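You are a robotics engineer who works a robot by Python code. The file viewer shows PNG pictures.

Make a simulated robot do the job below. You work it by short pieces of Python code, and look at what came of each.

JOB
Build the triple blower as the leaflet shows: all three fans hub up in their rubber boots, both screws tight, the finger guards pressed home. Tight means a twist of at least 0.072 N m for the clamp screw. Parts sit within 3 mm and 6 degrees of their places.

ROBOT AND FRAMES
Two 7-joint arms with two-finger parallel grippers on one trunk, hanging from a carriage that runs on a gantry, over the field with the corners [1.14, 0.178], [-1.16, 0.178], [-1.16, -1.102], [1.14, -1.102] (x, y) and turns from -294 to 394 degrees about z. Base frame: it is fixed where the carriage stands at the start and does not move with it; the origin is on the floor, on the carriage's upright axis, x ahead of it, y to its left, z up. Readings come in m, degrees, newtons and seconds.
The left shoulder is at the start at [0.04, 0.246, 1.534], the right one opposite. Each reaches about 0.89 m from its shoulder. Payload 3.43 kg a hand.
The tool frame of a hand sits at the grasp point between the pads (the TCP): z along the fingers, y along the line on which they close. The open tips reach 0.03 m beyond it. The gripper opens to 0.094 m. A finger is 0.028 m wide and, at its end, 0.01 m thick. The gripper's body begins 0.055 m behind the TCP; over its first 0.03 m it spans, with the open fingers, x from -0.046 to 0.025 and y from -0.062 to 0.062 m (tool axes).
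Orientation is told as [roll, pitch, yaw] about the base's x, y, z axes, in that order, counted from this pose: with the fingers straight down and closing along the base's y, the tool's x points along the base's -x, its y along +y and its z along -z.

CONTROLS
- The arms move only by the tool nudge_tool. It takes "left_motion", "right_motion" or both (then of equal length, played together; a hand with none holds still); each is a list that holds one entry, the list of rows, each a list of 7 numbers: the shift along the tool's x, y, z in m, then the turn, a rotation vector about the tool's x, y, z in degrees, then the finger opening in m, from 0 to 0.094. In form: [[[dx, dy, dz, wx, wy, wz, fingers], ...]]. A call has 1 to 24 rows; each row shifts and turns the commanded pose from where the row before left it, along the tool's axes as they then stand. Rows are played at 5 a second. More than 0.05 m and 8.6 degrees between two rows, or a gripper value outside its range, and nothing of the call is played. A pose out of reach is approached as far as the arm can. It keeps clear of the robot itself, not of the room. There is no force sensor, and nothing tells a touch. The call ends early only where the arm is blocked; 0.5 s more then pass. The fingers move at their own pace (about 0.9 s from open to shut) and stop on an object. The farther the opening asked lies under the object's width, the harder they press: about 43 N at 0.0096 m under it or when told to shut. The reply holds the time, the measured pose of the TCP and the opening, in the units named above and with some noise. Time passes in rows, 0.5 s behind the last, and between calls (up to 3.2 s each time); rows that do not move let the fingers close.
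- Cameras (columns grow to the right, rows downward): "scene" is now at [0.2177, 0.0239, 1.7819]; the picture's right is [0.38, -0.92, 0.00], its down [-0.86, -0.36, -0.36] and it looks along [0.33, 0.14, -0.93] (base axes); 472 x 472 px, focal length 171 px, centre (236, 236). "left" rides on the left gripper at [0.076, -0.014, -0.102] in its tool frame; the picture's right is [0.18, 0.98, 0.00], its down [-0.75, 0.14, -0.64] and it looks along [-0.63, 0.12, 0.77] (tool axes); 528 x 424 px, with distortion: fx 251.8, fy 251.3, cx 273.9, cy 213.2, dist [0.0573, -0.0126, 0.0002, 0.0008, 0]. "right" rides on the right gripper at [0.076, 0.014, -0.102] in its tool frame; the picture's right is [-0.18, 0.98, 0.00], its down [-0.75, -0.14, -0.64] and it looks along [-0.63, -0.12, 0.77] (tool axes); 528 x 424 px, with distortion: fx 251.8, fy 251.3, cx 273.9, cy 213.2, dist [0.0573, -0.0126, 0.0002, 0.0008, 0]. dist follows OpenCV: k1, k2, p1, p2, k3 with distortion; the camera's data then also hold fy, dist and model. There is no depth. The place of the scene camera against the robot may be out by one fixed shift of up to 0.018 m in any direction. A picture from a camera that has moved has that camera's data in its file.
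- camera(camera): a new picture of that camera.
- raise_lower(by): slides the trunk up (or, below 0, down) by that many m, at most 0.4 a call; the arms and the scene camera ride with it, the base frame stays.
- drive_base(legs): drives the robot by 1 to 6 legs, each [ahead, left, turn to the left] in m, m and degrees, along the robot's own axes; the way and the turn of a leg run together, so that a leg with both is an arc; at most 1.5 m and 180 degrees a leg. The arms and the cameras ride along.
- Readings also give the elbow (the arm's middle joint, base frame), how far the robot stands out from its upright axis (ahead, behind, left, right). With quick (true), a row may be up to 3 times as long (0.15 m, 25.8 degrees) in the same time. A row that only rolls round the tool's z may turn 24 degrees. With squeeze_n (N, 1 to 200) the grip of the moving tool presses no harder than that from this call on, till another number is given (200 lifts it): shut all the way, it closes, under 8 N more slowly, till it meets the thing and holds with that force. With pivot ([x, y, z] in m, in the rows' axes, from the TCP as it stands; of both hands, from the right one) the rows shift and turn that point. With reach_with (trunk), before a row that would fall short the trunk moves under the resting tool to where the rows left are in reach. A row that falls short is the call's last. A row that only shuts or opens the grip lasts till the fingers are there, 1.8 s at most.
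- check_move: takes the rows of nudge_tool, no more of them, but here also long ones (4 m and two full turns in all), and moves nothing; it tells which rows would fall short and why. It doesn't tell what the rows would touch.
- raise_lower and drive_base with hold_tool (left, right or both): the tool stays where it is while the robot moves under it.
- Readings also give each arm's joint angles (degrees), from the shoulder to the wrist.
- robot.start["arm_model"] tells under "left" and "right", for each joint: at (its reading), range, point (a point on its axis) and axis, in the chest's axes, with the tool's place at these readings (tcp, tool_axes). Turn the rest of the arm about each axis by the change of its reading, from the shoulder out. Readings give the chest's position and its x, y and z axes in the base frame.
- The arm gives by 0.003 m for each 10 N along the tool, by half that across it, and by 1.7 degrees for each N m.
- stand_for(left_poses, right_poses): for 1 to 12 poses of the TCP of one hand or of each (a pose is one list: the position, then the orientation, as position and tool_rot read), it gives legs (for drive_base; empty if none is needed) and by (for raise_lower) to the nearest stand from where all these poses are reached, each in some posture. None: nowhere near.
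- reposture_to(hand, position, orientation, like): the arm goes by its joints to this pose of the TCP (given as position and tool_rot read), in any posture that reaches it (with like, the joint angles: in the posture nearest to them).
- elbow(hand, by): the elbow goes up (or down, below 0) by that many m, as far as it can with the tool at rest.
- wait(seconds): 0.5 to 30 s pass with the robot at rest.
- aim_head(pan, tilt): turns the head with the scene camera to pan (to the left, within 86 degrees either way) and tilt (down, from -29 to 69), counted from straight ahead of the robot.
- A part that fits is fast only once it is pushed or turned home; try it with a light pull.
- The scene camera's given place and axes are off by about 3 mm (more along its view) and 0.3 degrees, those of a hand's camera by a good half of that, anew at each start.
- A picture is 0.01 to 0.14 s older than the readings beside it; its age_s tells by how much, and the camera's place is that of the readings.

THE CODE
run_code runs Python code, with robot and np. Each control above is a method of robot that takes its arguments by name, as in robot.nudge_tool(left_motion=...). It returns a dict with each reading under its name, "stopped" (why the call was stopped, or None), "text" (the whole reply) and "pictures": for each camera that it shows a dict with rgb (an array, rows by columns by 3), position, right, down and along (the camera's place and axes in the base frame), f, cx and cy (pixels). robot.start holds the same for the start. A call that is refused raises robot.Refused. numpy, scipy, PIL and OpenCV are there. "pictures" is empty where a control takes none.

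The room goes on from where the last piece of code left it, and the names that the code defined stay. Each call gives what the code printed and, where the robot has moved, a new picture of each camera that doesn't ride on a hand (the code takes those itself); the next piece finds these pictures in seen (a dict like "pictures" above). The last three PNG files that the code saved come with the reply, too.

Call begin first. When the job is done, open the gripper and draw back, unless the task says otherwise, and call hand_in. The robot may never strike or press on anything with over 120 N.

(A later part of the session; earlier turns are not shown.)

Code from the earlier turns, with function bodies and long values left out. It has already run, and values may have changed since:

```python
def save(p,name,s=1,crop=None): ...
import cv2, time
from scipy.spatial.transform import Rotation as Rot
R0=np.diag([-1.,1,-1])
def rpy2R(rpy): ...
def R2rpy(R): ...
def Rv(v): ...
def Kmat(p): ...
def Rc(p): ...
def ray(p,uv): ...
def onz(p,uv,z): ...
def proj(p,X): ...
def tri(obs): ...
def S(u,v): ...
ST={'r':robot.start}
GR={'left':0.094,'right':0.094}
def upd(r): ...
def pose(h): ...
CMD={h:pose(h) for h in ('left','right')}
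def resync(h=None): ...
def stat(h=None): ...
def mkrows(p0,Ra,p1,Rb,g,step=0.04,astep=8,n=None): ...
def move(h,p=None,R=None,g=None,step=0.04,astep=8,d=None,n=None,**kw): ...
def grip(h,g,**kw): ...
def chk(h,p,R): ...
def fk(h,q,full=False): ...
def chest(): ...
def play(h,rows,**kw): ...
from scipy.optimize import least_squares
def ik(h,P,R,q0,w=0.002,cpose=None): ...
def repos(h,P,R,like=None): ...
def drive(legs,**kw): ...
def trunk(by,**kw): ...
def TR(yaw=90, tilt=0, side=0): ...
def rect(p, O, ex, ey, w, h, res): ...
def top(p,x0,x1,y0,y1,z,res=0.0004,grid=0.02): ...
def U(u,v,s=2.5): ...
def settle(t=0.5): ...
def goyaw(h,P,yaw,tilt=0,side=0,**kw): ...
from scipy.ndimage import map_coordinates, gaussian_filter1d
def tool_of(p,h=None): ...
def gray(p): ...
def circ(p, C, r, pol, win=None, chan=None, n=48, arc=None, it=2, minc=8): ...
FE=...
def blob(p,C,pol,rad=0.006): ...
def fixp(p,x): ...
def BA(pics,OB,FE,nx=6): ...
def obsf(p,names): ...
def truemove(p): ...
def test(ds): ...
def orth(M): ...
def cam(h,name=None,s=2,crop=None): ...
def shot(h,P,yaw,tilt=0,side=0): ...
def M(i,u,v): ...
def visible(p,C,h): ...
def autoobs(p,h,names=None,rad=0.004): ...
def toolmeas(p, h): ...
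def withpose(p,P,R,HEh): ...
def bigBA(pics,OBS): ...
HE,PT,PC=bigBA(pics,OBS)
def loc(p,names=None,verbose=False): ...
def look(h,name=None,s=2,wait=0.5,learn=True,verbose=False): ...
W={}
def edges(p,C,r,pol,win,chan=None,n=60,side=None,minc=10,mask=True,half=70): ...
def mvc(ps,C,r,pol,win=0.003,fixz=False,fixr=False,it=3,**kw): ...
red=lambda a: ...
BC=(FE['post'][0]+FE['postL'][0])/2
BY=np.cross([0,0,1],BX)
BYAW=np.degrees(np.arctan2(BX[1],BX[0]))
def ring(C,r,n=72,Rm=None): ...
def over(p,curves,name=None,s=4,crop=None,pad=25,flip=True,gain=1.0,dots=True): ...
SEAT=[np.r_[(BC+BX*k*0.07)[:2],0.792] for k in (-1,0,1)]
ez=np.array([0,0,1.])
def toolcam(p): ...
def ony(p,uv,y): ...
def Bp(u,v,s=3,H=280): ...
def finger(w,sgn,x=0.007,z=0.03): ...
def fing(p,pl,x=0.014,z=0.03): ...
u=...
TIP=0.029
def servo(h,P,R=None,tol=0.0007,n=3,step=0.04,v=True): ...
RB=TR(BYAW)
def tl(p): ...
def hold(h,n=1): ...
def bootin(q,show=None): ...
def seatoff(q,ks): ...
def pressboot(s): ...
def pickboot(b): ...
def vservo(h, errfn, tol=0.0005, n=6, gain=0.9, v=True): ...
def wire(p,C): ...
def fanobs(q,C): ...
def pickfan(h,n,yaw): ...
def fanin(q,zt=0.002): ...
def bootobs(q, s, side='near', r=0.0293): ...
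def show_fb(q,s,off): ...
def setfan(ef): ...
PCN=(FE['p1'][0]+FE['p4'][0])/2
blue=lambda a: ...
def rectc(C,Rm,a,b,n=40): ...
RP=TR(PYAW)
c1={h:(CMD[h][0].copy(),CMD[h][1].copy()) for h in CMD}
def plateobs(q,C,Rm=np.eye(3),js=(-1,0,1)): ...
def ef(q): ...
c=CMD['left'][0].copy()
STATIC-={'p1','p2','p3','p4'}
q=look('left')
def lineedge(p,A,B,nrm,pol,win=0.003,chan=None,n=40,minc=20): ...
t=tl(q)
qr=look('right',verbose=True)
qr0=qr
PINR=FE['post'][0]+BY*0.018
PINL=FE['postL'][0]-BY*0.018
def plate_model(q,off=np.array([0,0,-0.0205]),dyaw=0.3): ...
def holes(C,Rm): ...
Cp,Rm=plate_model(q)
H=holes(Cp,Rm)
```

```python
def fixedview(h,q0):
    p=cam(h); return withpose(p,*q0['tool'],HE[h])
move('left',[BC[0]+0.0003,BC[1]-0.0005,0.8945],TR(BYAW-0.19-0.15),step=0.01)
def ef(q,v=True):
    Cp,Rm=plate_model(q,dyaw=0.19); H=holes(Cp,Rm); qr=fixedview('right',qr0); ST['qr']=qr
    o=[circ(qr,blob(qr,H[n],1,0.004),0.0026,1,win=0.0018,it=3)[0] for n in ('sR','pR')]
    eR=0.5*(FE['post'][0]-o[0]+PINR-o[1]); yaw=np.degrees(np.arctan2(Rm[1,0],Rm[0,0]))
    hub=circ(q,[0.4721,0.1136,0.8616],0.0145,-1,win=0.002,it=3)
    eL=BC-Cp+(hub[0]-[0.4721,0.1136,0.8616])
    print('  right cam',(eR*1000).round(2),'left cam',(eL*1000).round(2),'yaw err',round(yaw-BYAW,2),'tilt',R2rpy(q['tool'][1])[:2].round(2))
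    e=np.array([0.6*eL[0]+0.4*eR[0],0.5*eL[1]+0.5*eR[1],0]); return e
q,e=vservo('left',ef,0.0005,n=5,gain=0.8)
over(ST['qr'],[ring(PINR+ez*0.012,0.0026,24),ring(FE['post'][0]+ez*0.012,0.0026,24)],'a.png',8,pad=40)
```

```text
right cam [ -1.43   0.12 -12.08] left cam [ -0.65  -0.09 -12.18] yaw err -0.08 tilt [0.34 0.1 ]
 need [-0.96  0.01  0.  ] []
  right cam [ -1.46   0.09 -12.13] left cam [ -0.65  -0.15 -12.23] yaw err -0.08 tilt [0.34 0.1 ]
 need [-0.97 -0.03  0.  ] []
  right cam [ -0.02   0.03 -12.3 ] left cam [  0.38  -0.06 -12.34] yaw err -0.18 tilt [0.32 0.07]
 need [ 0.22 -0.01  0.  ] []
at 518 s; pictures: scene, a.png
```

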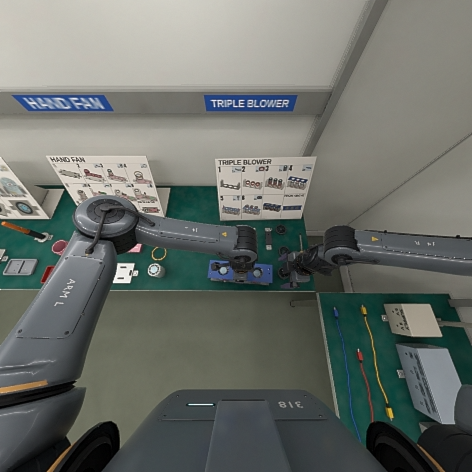

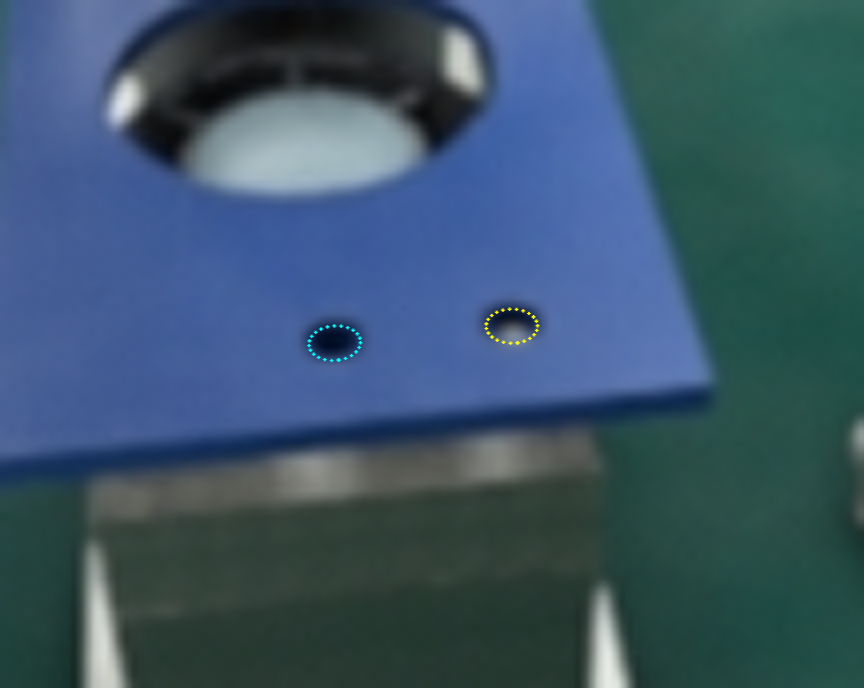

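```python
ims=[]
for dz in (-0.003,-0.003,-0.002,-0.002):
    move('left',d=[0,0,dz],step=0.002); q=look('left',learn=False); print(CMD['left'][0],q['tool'][0]); ef(q)
    print('  in hand',[o[0] for o in plateobs(tl(q),np.array([0,0,-0.0205]),js=(-1,0))])
    u=proj(qr0,FE['post'][0]+[0,0.008,0.003]).astype(int)
    ims.append(over(ST['qr'],[ring(PINR+ez*0.003,0.0026,16),ring(FE['post'][0]+ez*0.003,0.0026,16)],None,5,crop=(u[0]-50,u[1]-35,u[0]+45,u[1]+35)))
save(np.hstack(ims),'a.png')
```

```text
[0.5416 0.1075 0.8915] [0.5422 0.1081 0.8918]
  right cam [ 0.13  0.28 -8.84] left cam [ 0.89  0.13 -8.88] yaw err -0.12 tilt [0.21 0.07]
  in hand [array([-0.0699, -0.0004, -0.0205]), array([ 0.    ,  0.    , -0.0205])]
[0.5416 0.1075 0.8885] [0.5422 0.1084 0.8892]
Traceback (most recent call last):
  File "code58", line 4, in <module>
    move('left',d=[0,0,dz],step=0.002); q=look('left',learn=False); print(CMD['left'][0],q['tool'][0]); ef(q)
                                                                                                        ~~^^^
  File "code57", line 7, in ef
    o=[circ(qr,blob(qr,H[n],1,0.004),0.0026,1,win=0.0018,it=3)[0] for n in ('sR','pR')]
       ~~~~~~~~~~~~~~~~~~~~~~~~~~~~~~~~~~~~~~~~~~~~~~~~~~~~~~~^^^
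TypeError: 'NoneType' object is not subscriptable
at 520 s; pictures: scene
```

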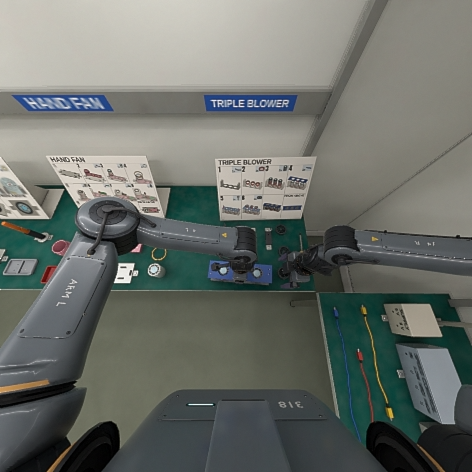

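```python
def rview():
    qr=fixedview('right',qr0)
    return over(qr,[ring(PINR+ez*0.003,0.0026,16),ring(FE['post'][0]+ez*0.003,0.0026,16)],None,5,crop=(u[0]-50,u[1]-35,u[0]+45,u[1]+35))
ims.append(rview()); print('  in hand',[o[0] for o in plateobs(tl(q),np.array([0,0,-0.0205]),js=(-1,0))])
for dz in (-0.002,-0.002):
    move('left',d=[0,0,dz],step=0.002); q=look('left',learn=False); print(CMD['left'][0],q['tool'][0],R2rpy(q['tool'][1]))
    print('  in hand',[o[0] for o in plateobs(tl(q),np.array([0,0,-0.0205]),js=(-1,0))])
    ims.append(rview())
save(np.hstack(ims),'a.png')
```

```text
in hand [array([-0.0699, -0.0004, -0.0205]), array([ 0.    ,  0.    , -0.0205])]
[0.5416 0.1075 0.8865] [0.5418 0.1078 0.8872] [ 0.2699 -0.0555 -4.5561]
  in hand [array([-0.0699, -0.0004, -0.0205]), array([ 0.0001,  0.0001, -0.0205])]
[0.5416 0.1075 0.8845] [0.5426 0.1082 0.8874] [-0.0328  0.0058 -4.6167]
  in hand [array([-0.0698, -0.0003, -0.0205]), array([ 0.0001,  0.    , -0.0205])]
at 522 s; pictures: scene, a.png
```

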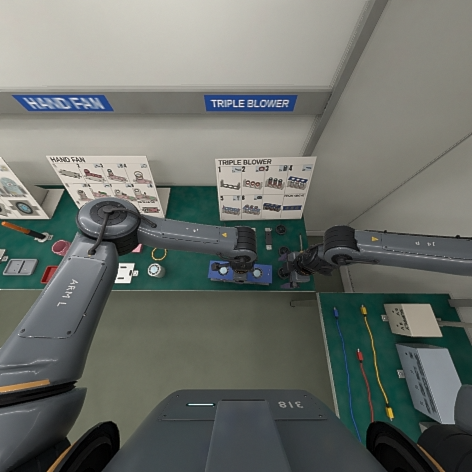

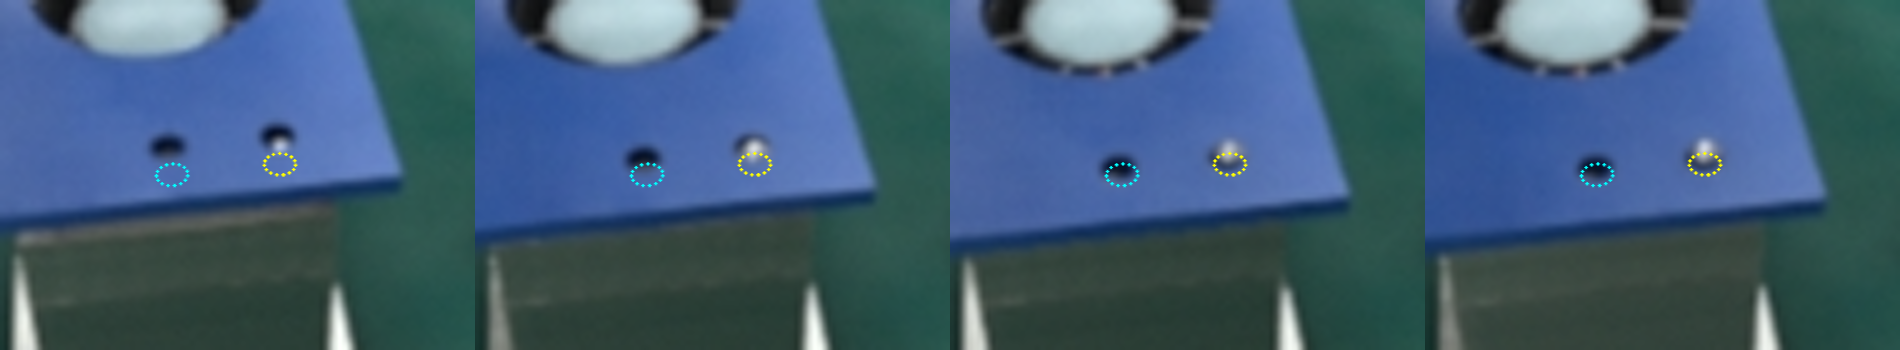

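```python
move('left',d=[0,0,0.0015]); grip('left',0.09); move('left',d=[0,0,0.06],step=0.02)
im0=rview()
STATIC-={'post','postL'}
move('right',[0.78,0.10,0.97],TR(180,10))
goyaw('left',[0.45,0.115,0.93],BYAW,-5); qa=look('left',verbose=True)
goyaw('left',[0.37,0.12,0.93],BYAW,10)
goyaw('left',[0.365,0.12,0.86],BYAW,45); qb=look('left',verbose=True); stat('left')
a=over(qa,[ring(PINL+ez*0.003,0.0026,16),ring(FE['postL'][0]+ez*0.003,0.0026,16)],None,7,pad=45)
b=over(qb,[ring(PINL+ez*0.003,0.0026,16),ring(FE['postL'][0]+ez*0.003,0.0026,16),rectc(BC,Rv([0,0,BYAW]),0.13,0.036,25)[25:50]],None,7,pad=25)
save(a,'a.png');save(b,'b.png')
```

```text
left [0.3654, 0.1197, 0.8615] [-0.2, -45.2, -4.3] w 0.0895 q [69.2, 56.1, -115.8, 102.6, -22.9, 17.2, 36.4] err mm [ 0.1 -0.1  0.8]
at 531 s; pictures: scene, a.png, b.png
```

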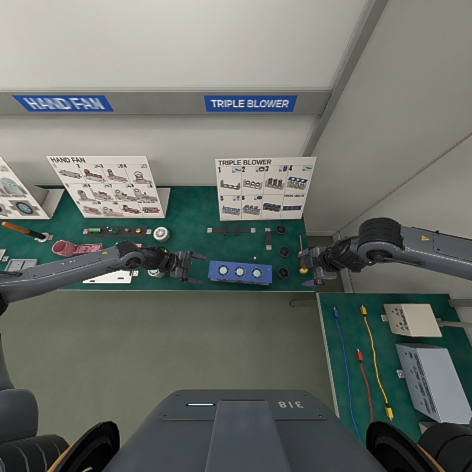

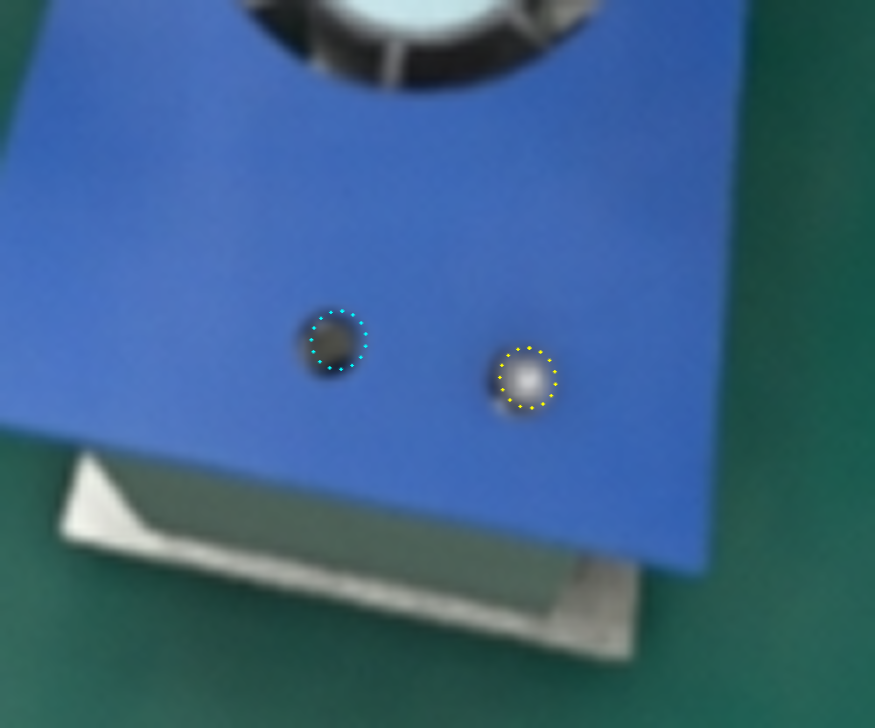

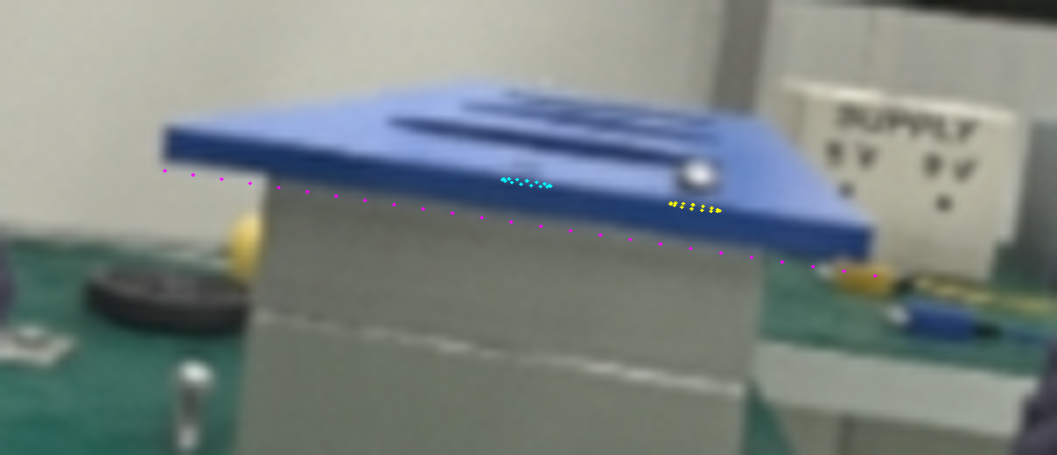

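```python
goyaw('left',[0.372,0.12,0.845],BYAW,52); qb=look('left',verbose=True); stat('left')
b=over(qb,[ring(PINL+ez*0.003,0.0026,16),rectc(BC,Rv([0,0,BYAW]),0.128,0.026,25)[25:50]],None,9,pad=25); save(b,'b.png')
goyaw('left',[0.36,0.12,0.94],BYAW,20)
SV=[]
for a in [([0.45,0.12,0.93],0,-10),([0.44,0.16,0.93],60,-10),([0.50,0.15,0.97],60,-20),([0.60,0.13,0.97],0,-10),([0.54,0.11,0.98],-80,-10),([0.44,0.08,0.93],-90,-10),([0.42,0.10,0.93],-150,-10)]:
    goyaw('left',*a); SV.append(look('left',verbose=True))
goyaw('left',[0.40,0.12,0.97],-60); goyaw('left',[0.28,0.12,0.99],0)
for a in [([0.64,0.10,0.93],180,-10),([0.65,0.15,0.93],120,-10),([0.58,0.15,0.97],120,-20),([0.50,0.13,0.97],180,-10),([0.56,0.11,0.98],260,-10),([0.65,0.08,0.93],270,-10),([0.67,0.12,0.93],330,-5),([0.66,0.15,0.93],240,-10)]:
    goyaw('right',*a); SV.append(look('right',verbose=True))
for n,C in dict(sL=FE['postL'][0]+ez*0.004,sR=FE['post'][0]+ez*0.004).items():
    print(n,mvc(SV,C,0.0026,1,win=0.002,chan=lambda a:a[...,2],minc=30),C)
for j in range(3): print(j,mvc(SV,np.r_[SEAT[j][:2],0.866],0.0228,1,chan=blue,side='near',half=80,minc=30),SEAT[j])
```

```text
left [0.3739, 0.1221, 0.8451] [0.0, -51.8, -4.4] w 0.0895 q [64.4, 54.3, -114.8, 97.2, -17.3, 24.2, 34.5] err mm [ 1.3  1.7 -0.1]
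loc ['h2'] [-0.26 -0.28 -0.24 -0.02  0.01  0.  ]
loc ['h1', 'h2'] [ 0.2   0.51  0.37  0.02 -0.01 -0.  ]
loc ['h2', 's1'] [ 0.05  1.02  0.12  0.02 -0.    0.01]
loc ['s1'] [ 0.02  0.44  0.1   0.01 -0.    0.  ]
loc ['s1'] [ 0.18  0.25 -0.07  0.01 -0.   -0.  ]
sL (array([0.4251, 0.117 , 0.8672]), np.float64(0.00282), 0.24, 500) [0.4252 0.1168 0.8664]
sR (array([0.6602, 0.0994, 0.8657]), np.float64(0.0028), 0.25, 540) [0.6605 0.0992 0.8663]
0 (array([0.4728, 0.1134, 0.8666]), np.float64(0.02281), 0.2, 581) [0.4731 0.1132 0.792 ]
1 (array([0.5425, 0.1082, 0.867 ]), np.float64(0.02296), 0.2, 614) [0.5429 0.108  0.792 ]
2 (array([0.6124, 0.1031, 0.8672]), np.float64(0.02313), 0.21, 662) [0.6127 0.1028 0.792 ]
at 573 s; pictures: scene, b.png
```

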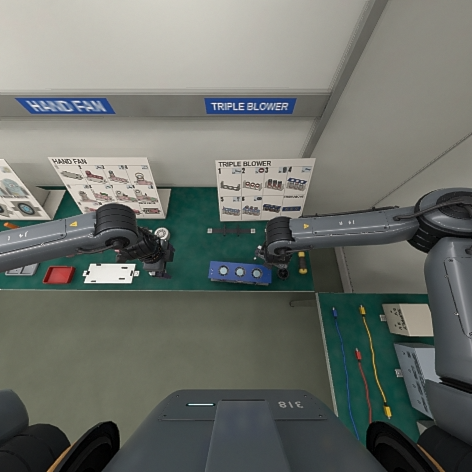

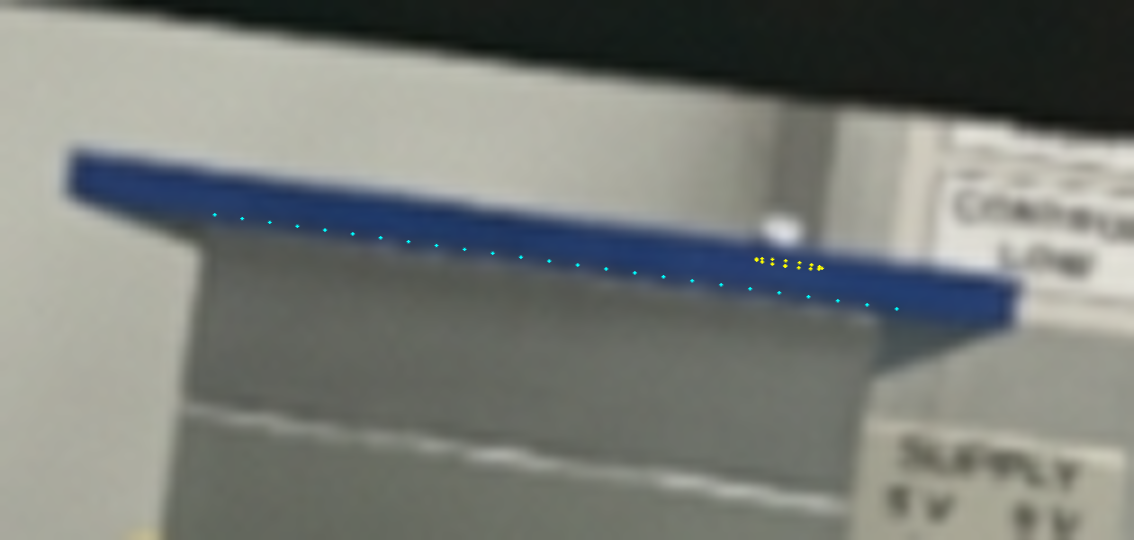

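```python
FE['sL']=(np.array([0.4251,0.1170,0.8665]),0.0028,1); FE['sR']=(np.array([0.6602,0.0994,0.8665]),0.0028,1)
S1=FE['s1'][0].copy()
goyaw('right',[0.66,0.20,0.93],180,0)
goyaw('right',[0.60,0.205,0.90],176,35)
goyaw('right',[0.575,0.205,0.835],176,42); q=look('right',verbose=True); stat('right'); W['s1']=q
print(q['position'])
def screwmodel(C,ax=ez,hr=0.0042,hh=0.0035,sr=0.0024,Ln=0.0174):
    a=np.array(ax,float); Rm=Rot.align_vectors([a],[ez])[0].as_matrix()
    return [ring(C,hr,24,Rm),ring(C-a*hh,hr,24,Rm),ring(C-a*Ln,sr,16,Rm)]
a=over(q,screwmodel(S1),None,14,pad=12); b=over(q,[],None,14,crop=tuple(int(x) for x in (lambda u:(u[:,0].min()-12,u[:,1].min()-12,u[:,0].max()+12,u[:,1].max()+12))(proj(q,np.vstack(screwmodel(S1))))))
save(np.hstack([a,b]),'a.png')
```

```text
right [0.5736, 0.2051, 0.8384] [0.1, -42.0, 176.0] w 0.0939 q [57.3, 35.1, -96.8, 86.6, -30.0, 4.1, 45.3] err mm [-0.9  0.1  2.4]
[0.6972 0.182  0.8632]
at 578 s; pictures: scene, a.png
```

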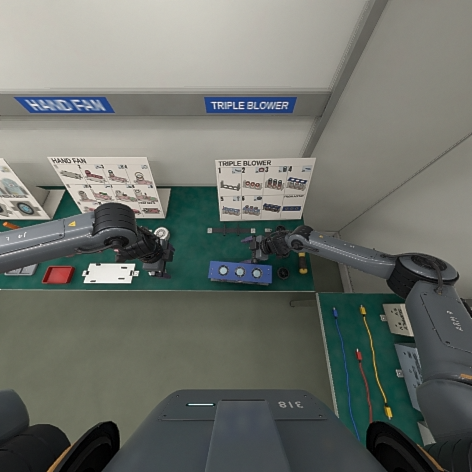

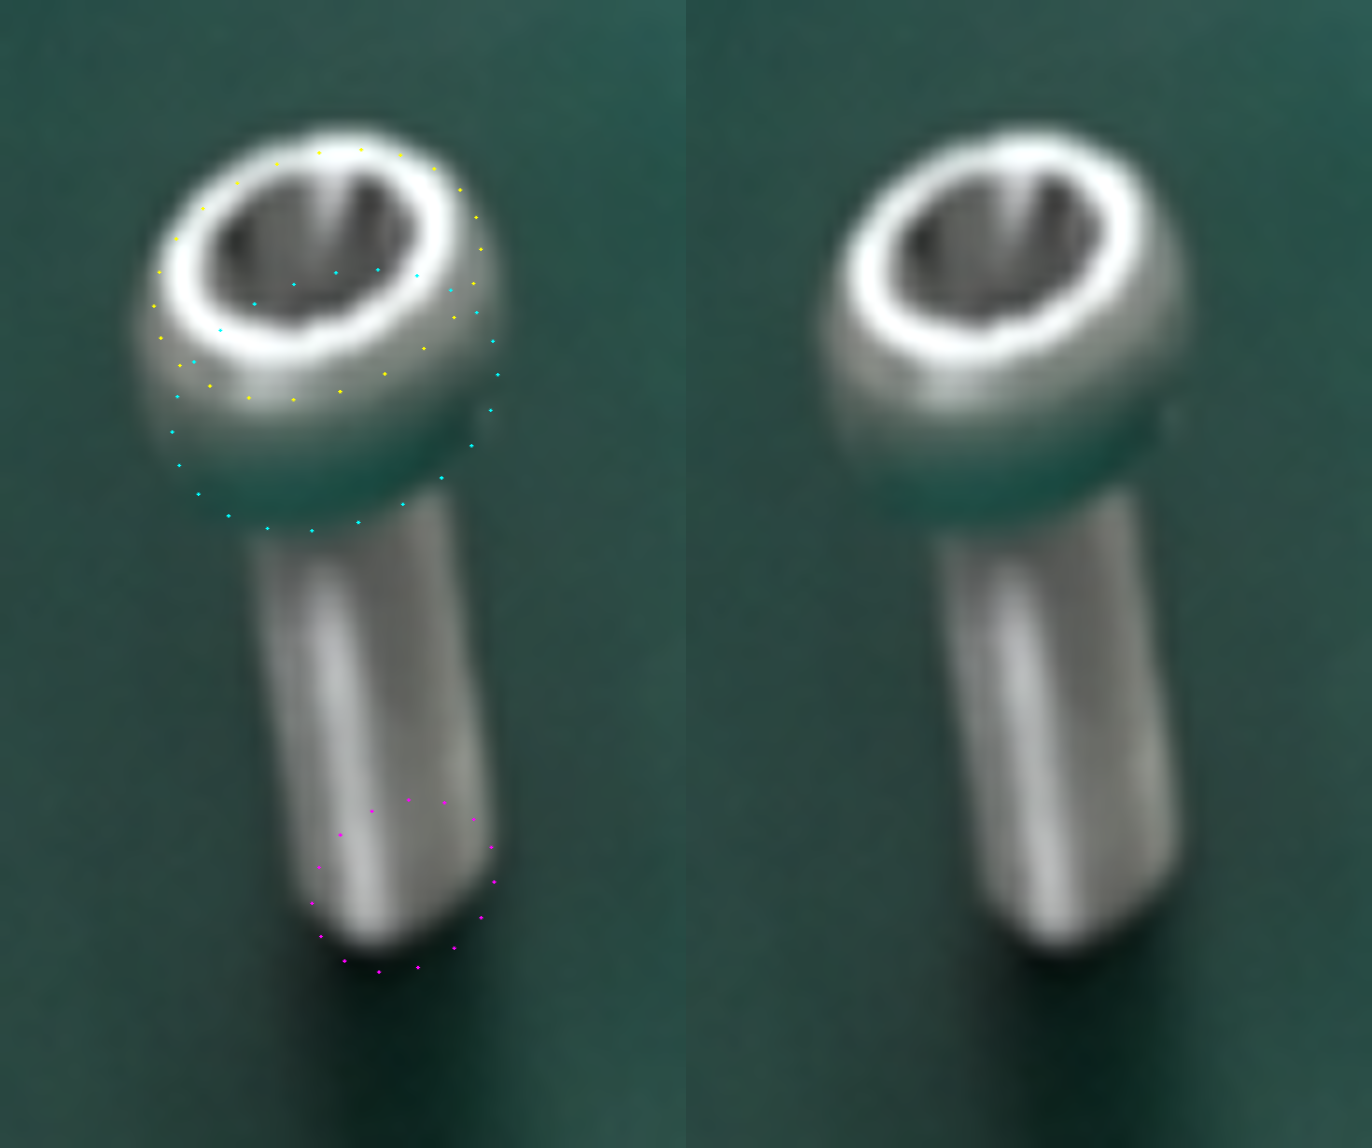

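```python
goyaw('right',[0.60,0.205,0.90],176,35); goyaw('right',[0.66,0.23,0.90],180,0); look('right')
move('right',[0.645,0.23,0.88]); p0=look('right',learn=False); names=['h1','h2','s1']
o0=obsf(p0,names); print(o0); c0=CMD['right'][0].copy()
def truemove(p):
    o=obsf(p,names); uv={n:proj(p,o[n]) for n in o if n in o0}
    def f(t):
        q=dict(p0); q['position']=p0['position']+t/1000
        return np.concatenate([proj(q,o0[n])-uv[n] for n in uv])
    s=least_squares(f,np.zeros(3)); return s.x,np.sqrt(np.mean(s.fun**2))
def rep():
    settle(); p=withpose(cam('right'),*p0['tool'],HE['right']); t,e=truemove(p); print('cmd',((CMD['right'][0]-c0)*1000).round(2),'true',t.round(2),round(e,2),ST['r']['right_joint angles'])
for i in range(10): move('right',d=[0.0003,0,0]); rep()
print('detour')
for i in range(8):
    rows=mkrows(*CMD['right'],CMD['right'][0]+[0,0,0.004],CMD['right'][1],GR['right'])
    rows+=[[0,0,0,0,0,0,GR['right']]]+mkrows(CMD['right'][0]+[0,0,0.004],CMD['right'][1],CMD['right'][0]+[0,0.0003,0],CMD['right'][1],GR['right'])
    play('right',rows); rep()
```

```text
{'h1': array([0.6848, 0.3047, 0.7919]), 'h2': array([0.6848, 0.2708, 0.7919]), 's1': array([0.6131, 0.1847, 0.7974])}
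cmd [0.3 0.  0. ] true [-0.02  0.07  0.07] 0.02 [77.0, 21.9, -105.7, 84.2, -68.1, -9.9, 62.6]
cmd [0.6 0.  0. ] true [ 1.02 -0.01 -1.02] 0.03 [76.9, 22.0, -105.8, 84.1, -68.0, -10.0, 62.5]
cmd [0.9 0.  0. ] true [ 1.01  0.06 -0.05] 0.06 [77.0, 22.0, -105.7, 84.2, -68.1, -10.0, 62.5]
cmd [1.2 0.  0. ] true [ 1.01  0.   -0.05] 0.05 [77.0, 22.0, -105.7, 84.2, -68.1, -10.0, 62.5]
cmd [1.5 0.  0. ] true [ 1.95 -0.08 -1.06] 0.04 [76.9, 22.1, -105.8, 84.2, -67.9, -10.0, 62.4]
cmd [1.8 0.  0. ] true [ 1.97 -0.05 -1.01] 0.07 [76.9, 22.1, -105.8, 84.2, -67.9, -10.0, 62.4]
cmd [2.1 0.  0. ] true [ 3.02 -0.06 -1.03] 0.05 [76.9, 22.3, -105.8, 84.3, -67.9, -10.0, 62.3]
cmd [2.4 0.  0. ] true [ 2.96 -0.04 -1.02] 0.04 [76.9, 22.3, -105.8, 84.3, -67.9, -10.0, 62.3]
cmd [2.7 0.  0. ] true [ 2.93 -0.07 -1.03] 0.04 [76.9, 22.3, -105.8, 84.3, -67.9, -10.0, 62.3]
cmd [3. 0. 0.] true [ 4.04 -1.06 -1.11] 0.04 [76.9, 22.5, -105.8, 84.6, -67.9, -10.1, 62.4]
detour
cmd [3.  0.3 0. ] true [ 3.09 -0.83 -1.13] 0.05 [76.8, 22.4, -105.7, 84.4, -68.0, -10.2, 62.4]
cmd [3.  0.6 0. ] true [ 3.38 -0.55 -0.34] 0.05 [76.8, 22.4, -105.6, 84.4, -68.1, -10.2, 62.3]
cmd [3.  0.9 0. ] true [ 3.43 -0.3  -0.37] 0.05 [76.8, 22.4, -105.5, 84.4, -68.2, -10.2, 62.2]
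cmd [3.  1.2 0. ] true [ 3.51 -0.19 -1.02] 0.05 [76.7, 22.4, -105.5, 84.3, -68.1, -10.2, 62.1]
cmd [3.  1.5 0. ] true [ 3.66  0.61 -1.18] 0.04 [76.6, 22.4, -105.4, 84.1, -68.2, -10.2, 62.0]
cmd [3.  1.8 0. ] true [ 3.65  1.39 -0.94] 0.06 [76.6, 22.4, -105.3, 83.9, -68.2, -10.2, 61.9]
cmd [3.  2.1 0. ] true [ 3.73  1.61 -1.02] 0.07 [76.6, 22.4, -105.2, 83.8, -68.3, -10.2, 61.8]
cmd [3.  2.4 0. ] true [ 3.78  2.34 -1.27] 0.05 [76.5, 22.3, -105.1, 83.6, -68.3, -10.2, 61.6]
at 602 s; pictures: scene
```

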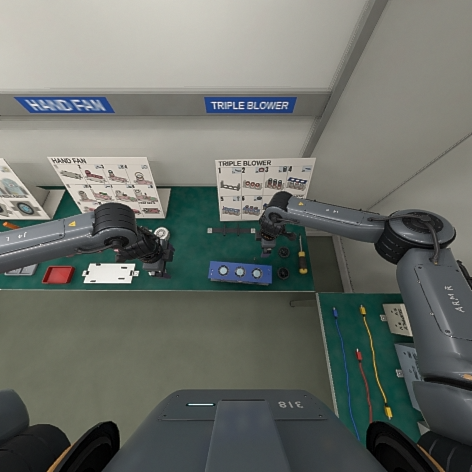

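```python
RS=TR(270)
move('right',[0.645,0.22,0.93]); grip('right',0.03); goyaw('right',[0.62,0.20,0.93],270); look('right')
XO=0.006
def headobs(q,C,r=0.0037):
    # the bright flat top of the head
    C1=blob(q,C,-1,0.004); return circ(q,C1,r,-1,win=0.0018,it=3)
def headblob(q,C):
    im=rect(q,[C[0]-0.008,C[1]+0.008,C[2]],[1,0,0],[0,-1,0],0.016,0.016,0.0001).astype(np.float32)
    g=cv2.GaussianBlur(im[...,0],(0,0),18); v,u=np.unravel_index(g.argmax(),g.shape)
    return np.array([C[0]-0.008+u*0.0001,C[1]+0.008-v*0.0001,C[2]])
tg=S1-RS[:,0]*XO
q=servo('right',[tg[0],tg[1],0.86],RS,n=2); print(headobs(q,S1))
move('right',[tg[0],tg[1],0.835],step=0.02); q=look('right',learn=False,verbose=True); print(headobs(q,S1),q['tool'][0],tg)
P,R=q['tool']
over(q,screwmodel(S1,hr=0.00475)+[np.array([P+R@[XO,0,z] for z in np.linspace(0.02,0.045,10)])],'a.png',10,pad=30)
```

```text
servo [-1.83 -0.21 -1.02] [-0.08 -0.07  0.  ] []
 servo [-0.39  0.18 -0.26] [-0.09 -0.09 -0.03] []
(array([0.6132, 0.1841, 0.7974]), np.float64(0.004096108816448298), 0.07950513926976652, np.float64(1.0))
(array([0.6136, 0.1842, 0.7974]), np.float64(0.003988312412073633), 0.08483053196275864, np.float64(1.0)) [0.6138 0.1791 0.835 ] [0.6132 0.1784 0.7974]
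at 612 s; pictures: scene, a.png
```

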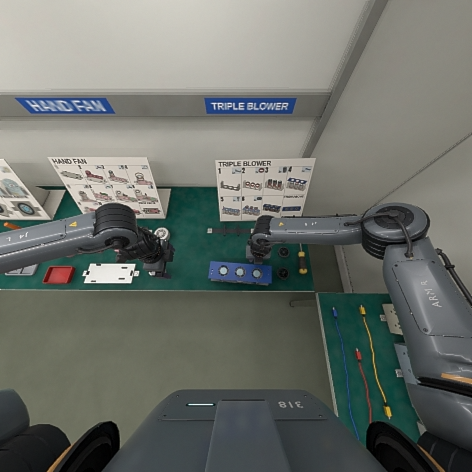

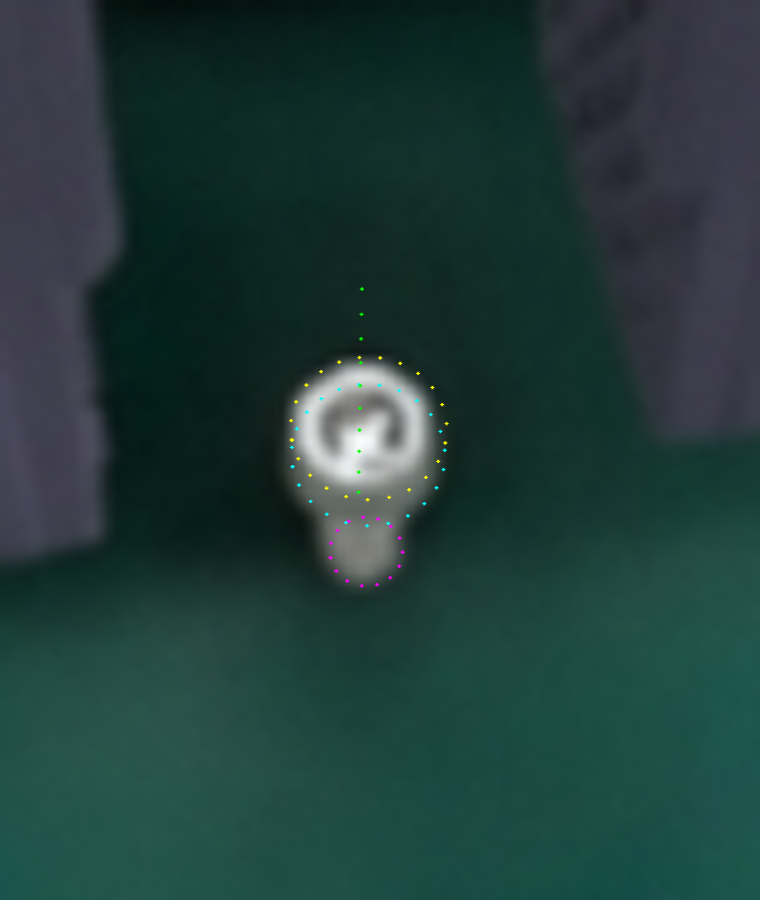

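```python
def inhand(q,X):
    P,R=q['tool']; return R.T@(X-P)
move('right',d=[0,0,0.8215-q['tool'][0][2]],step=0.006); grip('right',0.017)
def ef(q):
    o=headobs(q,S1,0.004); t=inhand(q,o[0]); print('  head in tool',(t*1000).round(2)); R=q['tool'][1]
    return R@np.array([0 if abs(t[0]-XO)<0.0015 else t[0]-XO,t[1],0])
q,e=vservo('right',ef,0.00035,n=6); print(q['tool'][0])
P,R=q['tool']
over(q,[np.array([P+R@[XO,0,z] for z in np.linspace(0.02,0.045,10)])],'a.png',10,pad=30,gain=1.5)
```

```text
head in tool [ 6.93  2.61 23.46]
 need [ 2.61 -0.    0.  ] []
  head in tool [13.22 -2.14 23.48]
 need [-2.14  7.22 -0.01] []
  head in tool [-3.85 -3.8  23.5 ]
 need [-3.79 -9.85  0.01] []
  head in tool [ 4.43  2.74 24.05]
 need [ 2.74 -1.57  0.01] []
  head in tool [17.05  0.61 25.41]
 need [ 0.6  11.05 -0.01] []
  head in tool [-1.24  2.29 24.26]
 need [ 2.28 -7.24  0.01] []
[0.6131 0.1826 0.8217]
at 619 s; pictures: scene, a.png
```

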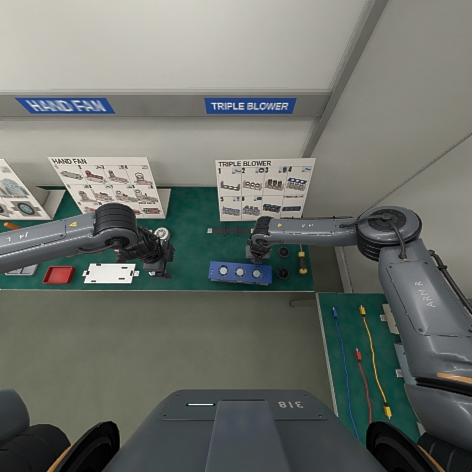

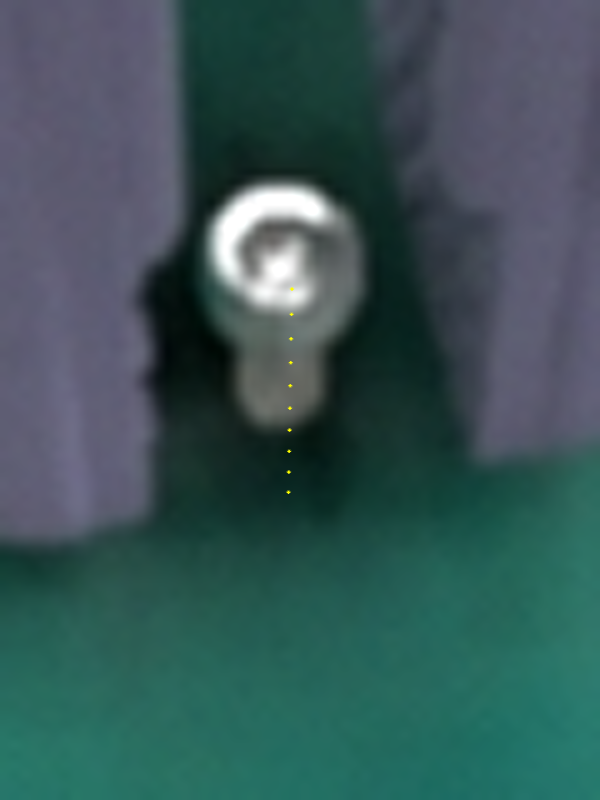

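```python
def vservo(h,errfn,tol=0.0005,n=6,gain=0.9,v=True,cap=0.003):
    for i in range(n):
        q=look(h,learn=False); e=errfn(q)
        if v: print(' need',(e*1000).round(2),q['feat'])
        if np.abs(e).max()>cap: raise RuntimeError('correction too large, not played')
        if np.abs(e[:2]).max()<tol or i==n-1: return q,e
        move(h,d=e*gain)
def vplane(q,C,w=0.03,hgt=0.035,res=0.00005,up=0.01,ticks=True,gain=1.3):
    # picture laid on the upright plane through C that faces the camera
    v=q['position']-C; v[2]=0; v/=np.linalg.norm(v); ex=np.cross(ez,v)
    im=np.clip(rect(q,C-ex*w/2+ez*up,ex,-ez,w,hgt,res)*gain,0,255).astype(np.uint8).copy()
    if ticks:
        for k in range(-int(w*500),int(w*500)+1):
            u=int(round((w/2+k/1000)/res)); cv2.line(im,(u,0),(u,14 if k%5==0 else 6),(255,255,0),1)
        for k in range(int(up*1000),int((up-hgt)*1000),-1):
            vv=int(round((up-k/1000)/res)); cv2.line(im,(0,vv),(14 if k%5==0 else 6,vv),(255,255,0),1)
        u=int(round(w/2/res)); im[::6,u]=(255,255,0); im[int(round(up/res)),::6]=(255,255,0)
    return im
q=look('right',learn=False); print(q['tool'][0],inhand(q,S1)*1000)
a=over(q,screwmodel(S1,hr=0.00475,sr=0.0025),None,12,pad=18,gain=1.5)
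save(a,'a.png')
```

```text
[0.6132 0.1826 0.8217] [ 1.8817 -0.038  24.2558]
at 620 s; pictures: scene, a.png
```

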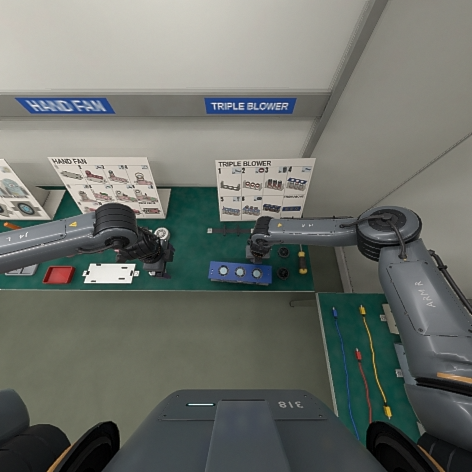

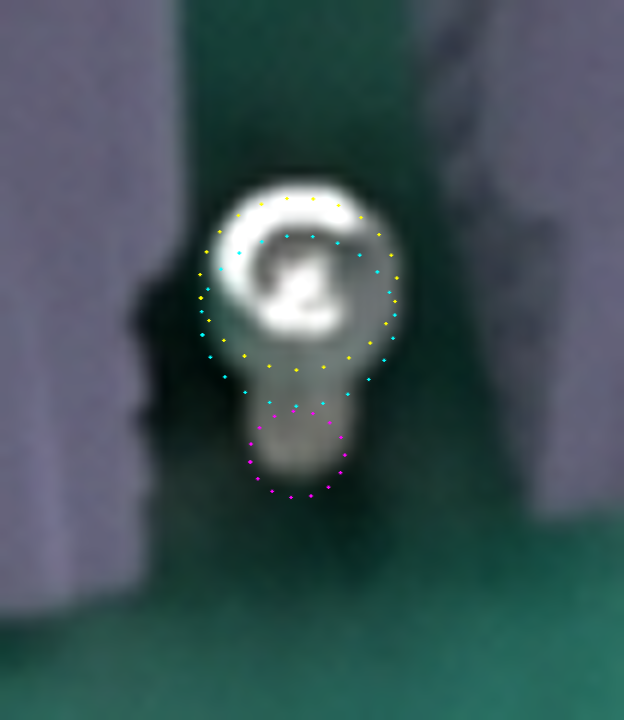

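```python
move('right',d=[0,-0.005,0],step=0.003); q=look('right',learn=False); print(q['tool'][0],inhand(q,S1)*1000)
P,R=q['tool']; Cm=P+R@[0.006,0,0.0242]
save(over(q,screwmodel(Cm,hr=0.00475,sr=0.0025),None,12,pad=18,gain=1.5),'a.png')
```

```text
[0.6135 0.1791 0.8219] [ 5.3556 -0.3898 24.4687]
at 621 s; pictures: scene, a.png
```

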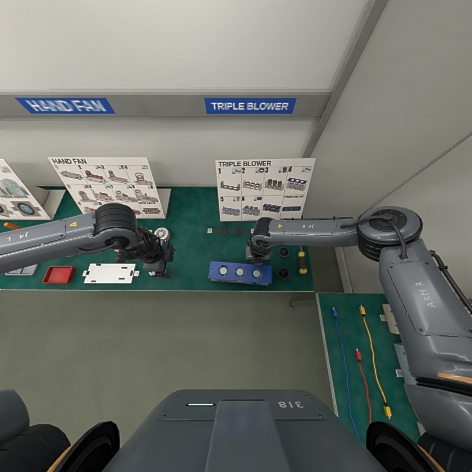

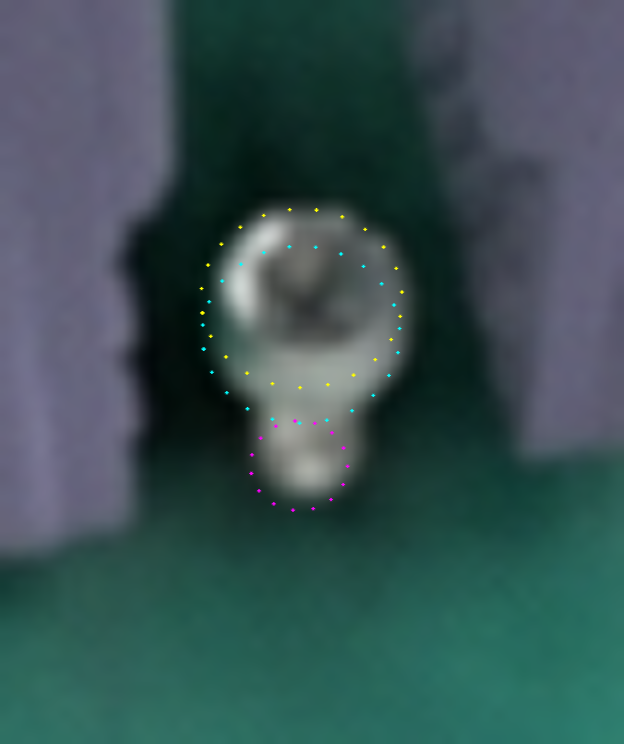

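```python
grip('right',0.0,squeeze_n=7); hold('right',3); stat('right')
grip('right',0.0,squeeze_n=14); hold('right',2); stat('right')
STATIC-={'s1'}
move('right',d=[0,0,0.015],step=0.006); q=look('right',learn=False); t=tl(q)
a=over(t,screwmodel(np.array([-0.0055,0,-0.0242]),hr=0.00475,sr=0.0025),None,12,pad=18,gain=1.5)
save(a,'a.png')
```

```text
right [0.6127, 0.1795, 0.8223] [0.1, -0.1, -90.0] w 0.0081 q [77.7, 14.3, -120.9, 85.9, -55.4, -9.6, -17.6] err mm [-0.5 -0.1  0.8]
right [0.6127, 0.1795, 0.8223] [0.1, -0.1, -90.0] w 0.0081 q [77.7, 14.3, -120.9, 85.9, -55.4, -9.6, -17.6] err mm [-0.5 -0.1  0.8]
at 625 s; pictures: scene, a.png
```

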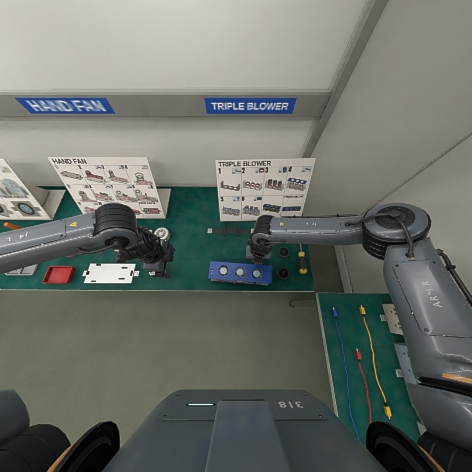

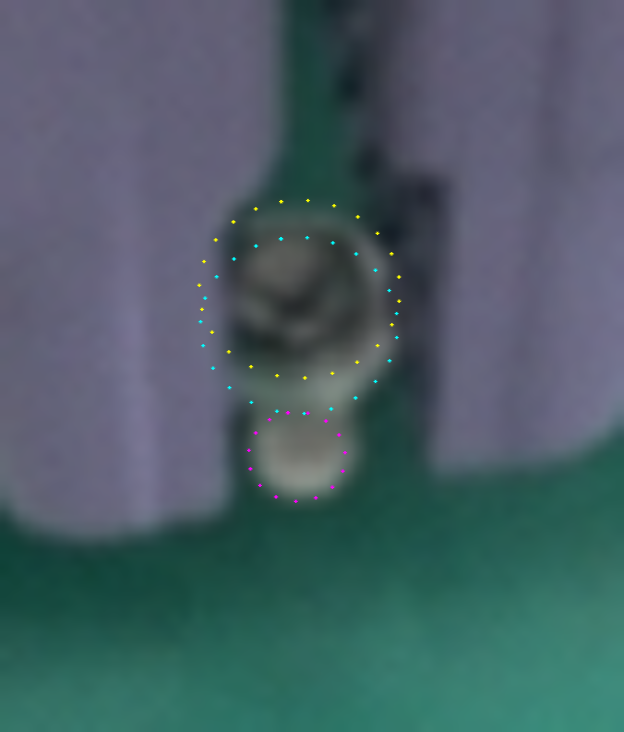

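```python
STIP=np.array([0.0055,-0.0001,0.0416])
HR=FE['sR'][0].copy()
move('right',[0.6135,0.18,0.94],step=0.03); tg=HR-RS@STIP
q=servo('right',tg+ez*0.02,RS,n=2)
goyaw('left',[0.45,0.11,0.95],BYAW,25); goyaw('left',[0.555,0.105,0.912],BYAW,38); stat('left')
ql0=look('left',verbose=True)
def both(hole,qr,ql,tip=None):
    P,R=qr['tool']; T=P+R@STIP if tip is None else tip
    mod=[ring(hole,0.0028,20),ring(T,0.0025,20),ring(T+ez*0.0137,0.00475,20)]
    out=[]
    for qq,s,hw in ((qr,14,25),(ql,14,25)):
        u=proj(qq,hole+ez*0.006).astype(int); y0=max(0,u[1]-30)
        out.append(over(qq,mod,None,s,crop=(u[0]-hw,y0,u[0]+hw,y0+60),gain=1.2))
    print('tip-hole',((T-hole)*1000).round(2))
    return np.hstack(out)
save(both(HR,q,ql0),'a.png'); save(np.rot90(ql0['rgb'][:280],2),'b.png',2)
```

```text
servo [ 0.77 -0.48  0.02] [-0.13 -0.03 -0.02] []
left [0.5567, 0.1061, 0.913] [0.0, -37.8, -4.1] w 0.0895 q [68.5, 33.0, -103.6, 109.6, -35.9, -8.5, 59.2] err mm [1.7 1.1 1. ]
tip-hole [ 0.8  -0.58 20.01]
at 631 s; pictures: scene, a.png, b.png
```

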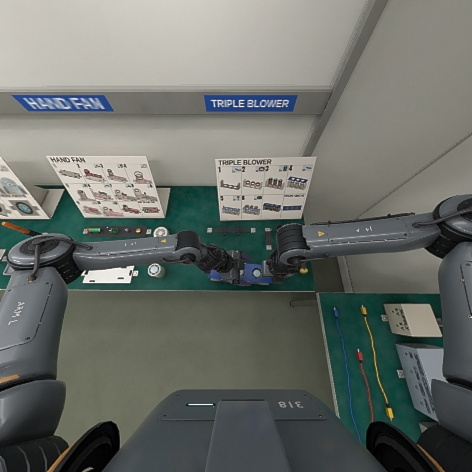

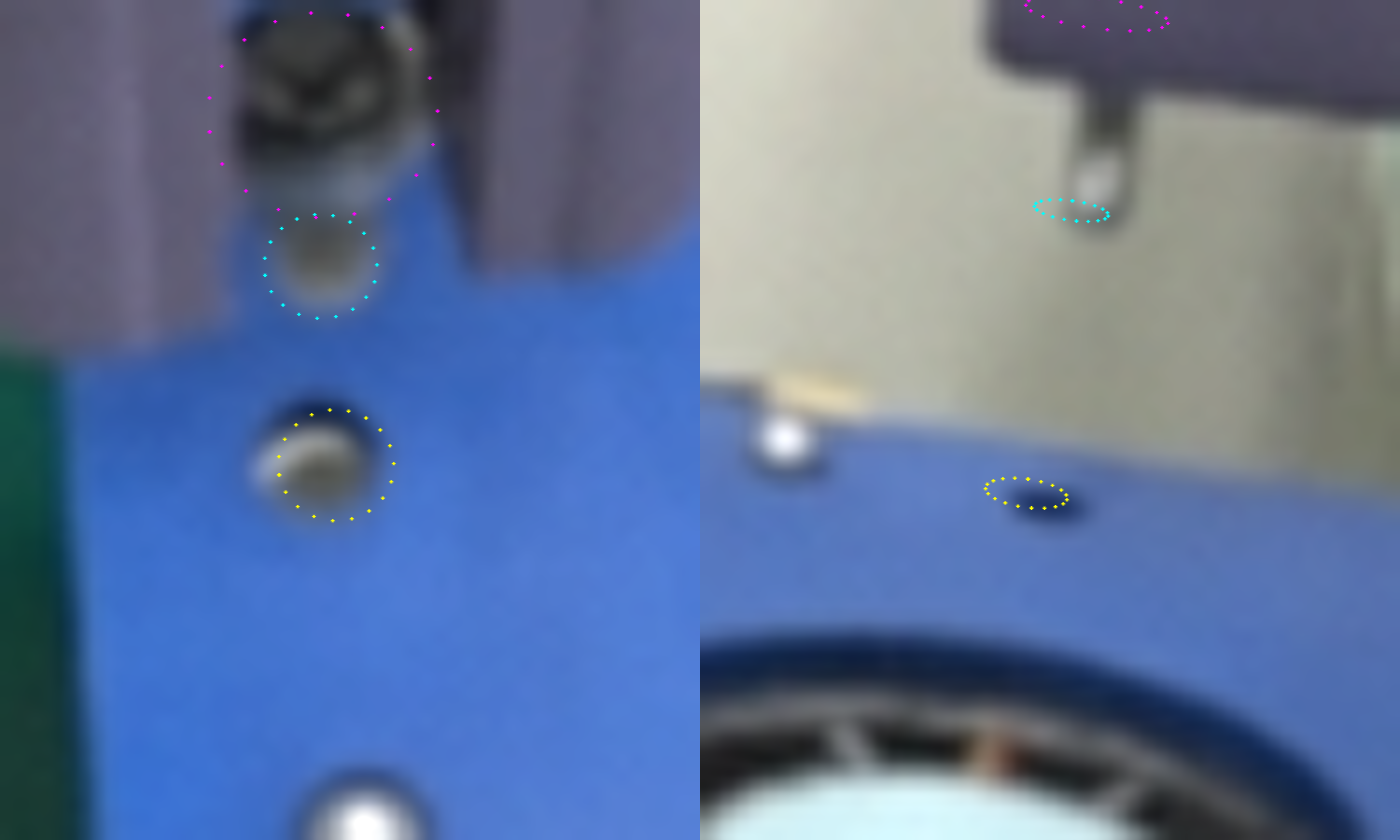

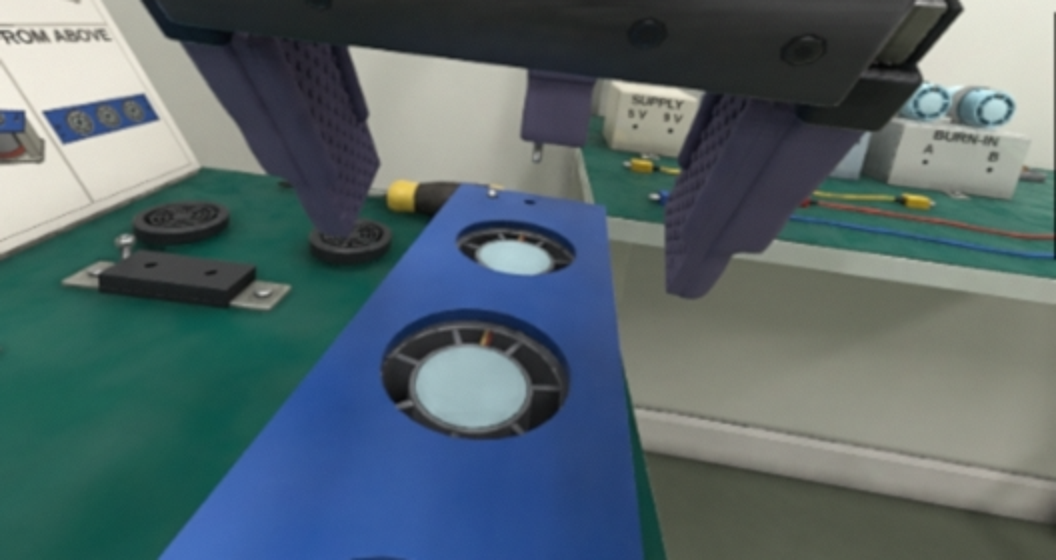

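```python
def views(hole,hr='right',hl='left',ref=None,w=0.024,hgt=0.024,up=0.017,res=0.00003):
    qa=look(hr,learn=False); qb=fixedview(hl,ref)
    return qa,qb,np.hstack([vplane(qa,hole,w,hgt,res,up),vplane(qb,hole,w,hgt,res,up)])
move('right',d=[0.0004,0.001,-0.014],step=0.005)
qa,qb,im=views(HR,ref=ql0); save(im,'a.png'); P,R=qa['tool']; print((P+R@STIP-HR)*1000)
```

```text
[ 2.2319 -1.458   6.4387]
at 632 s; pictures: scene, a.png
```

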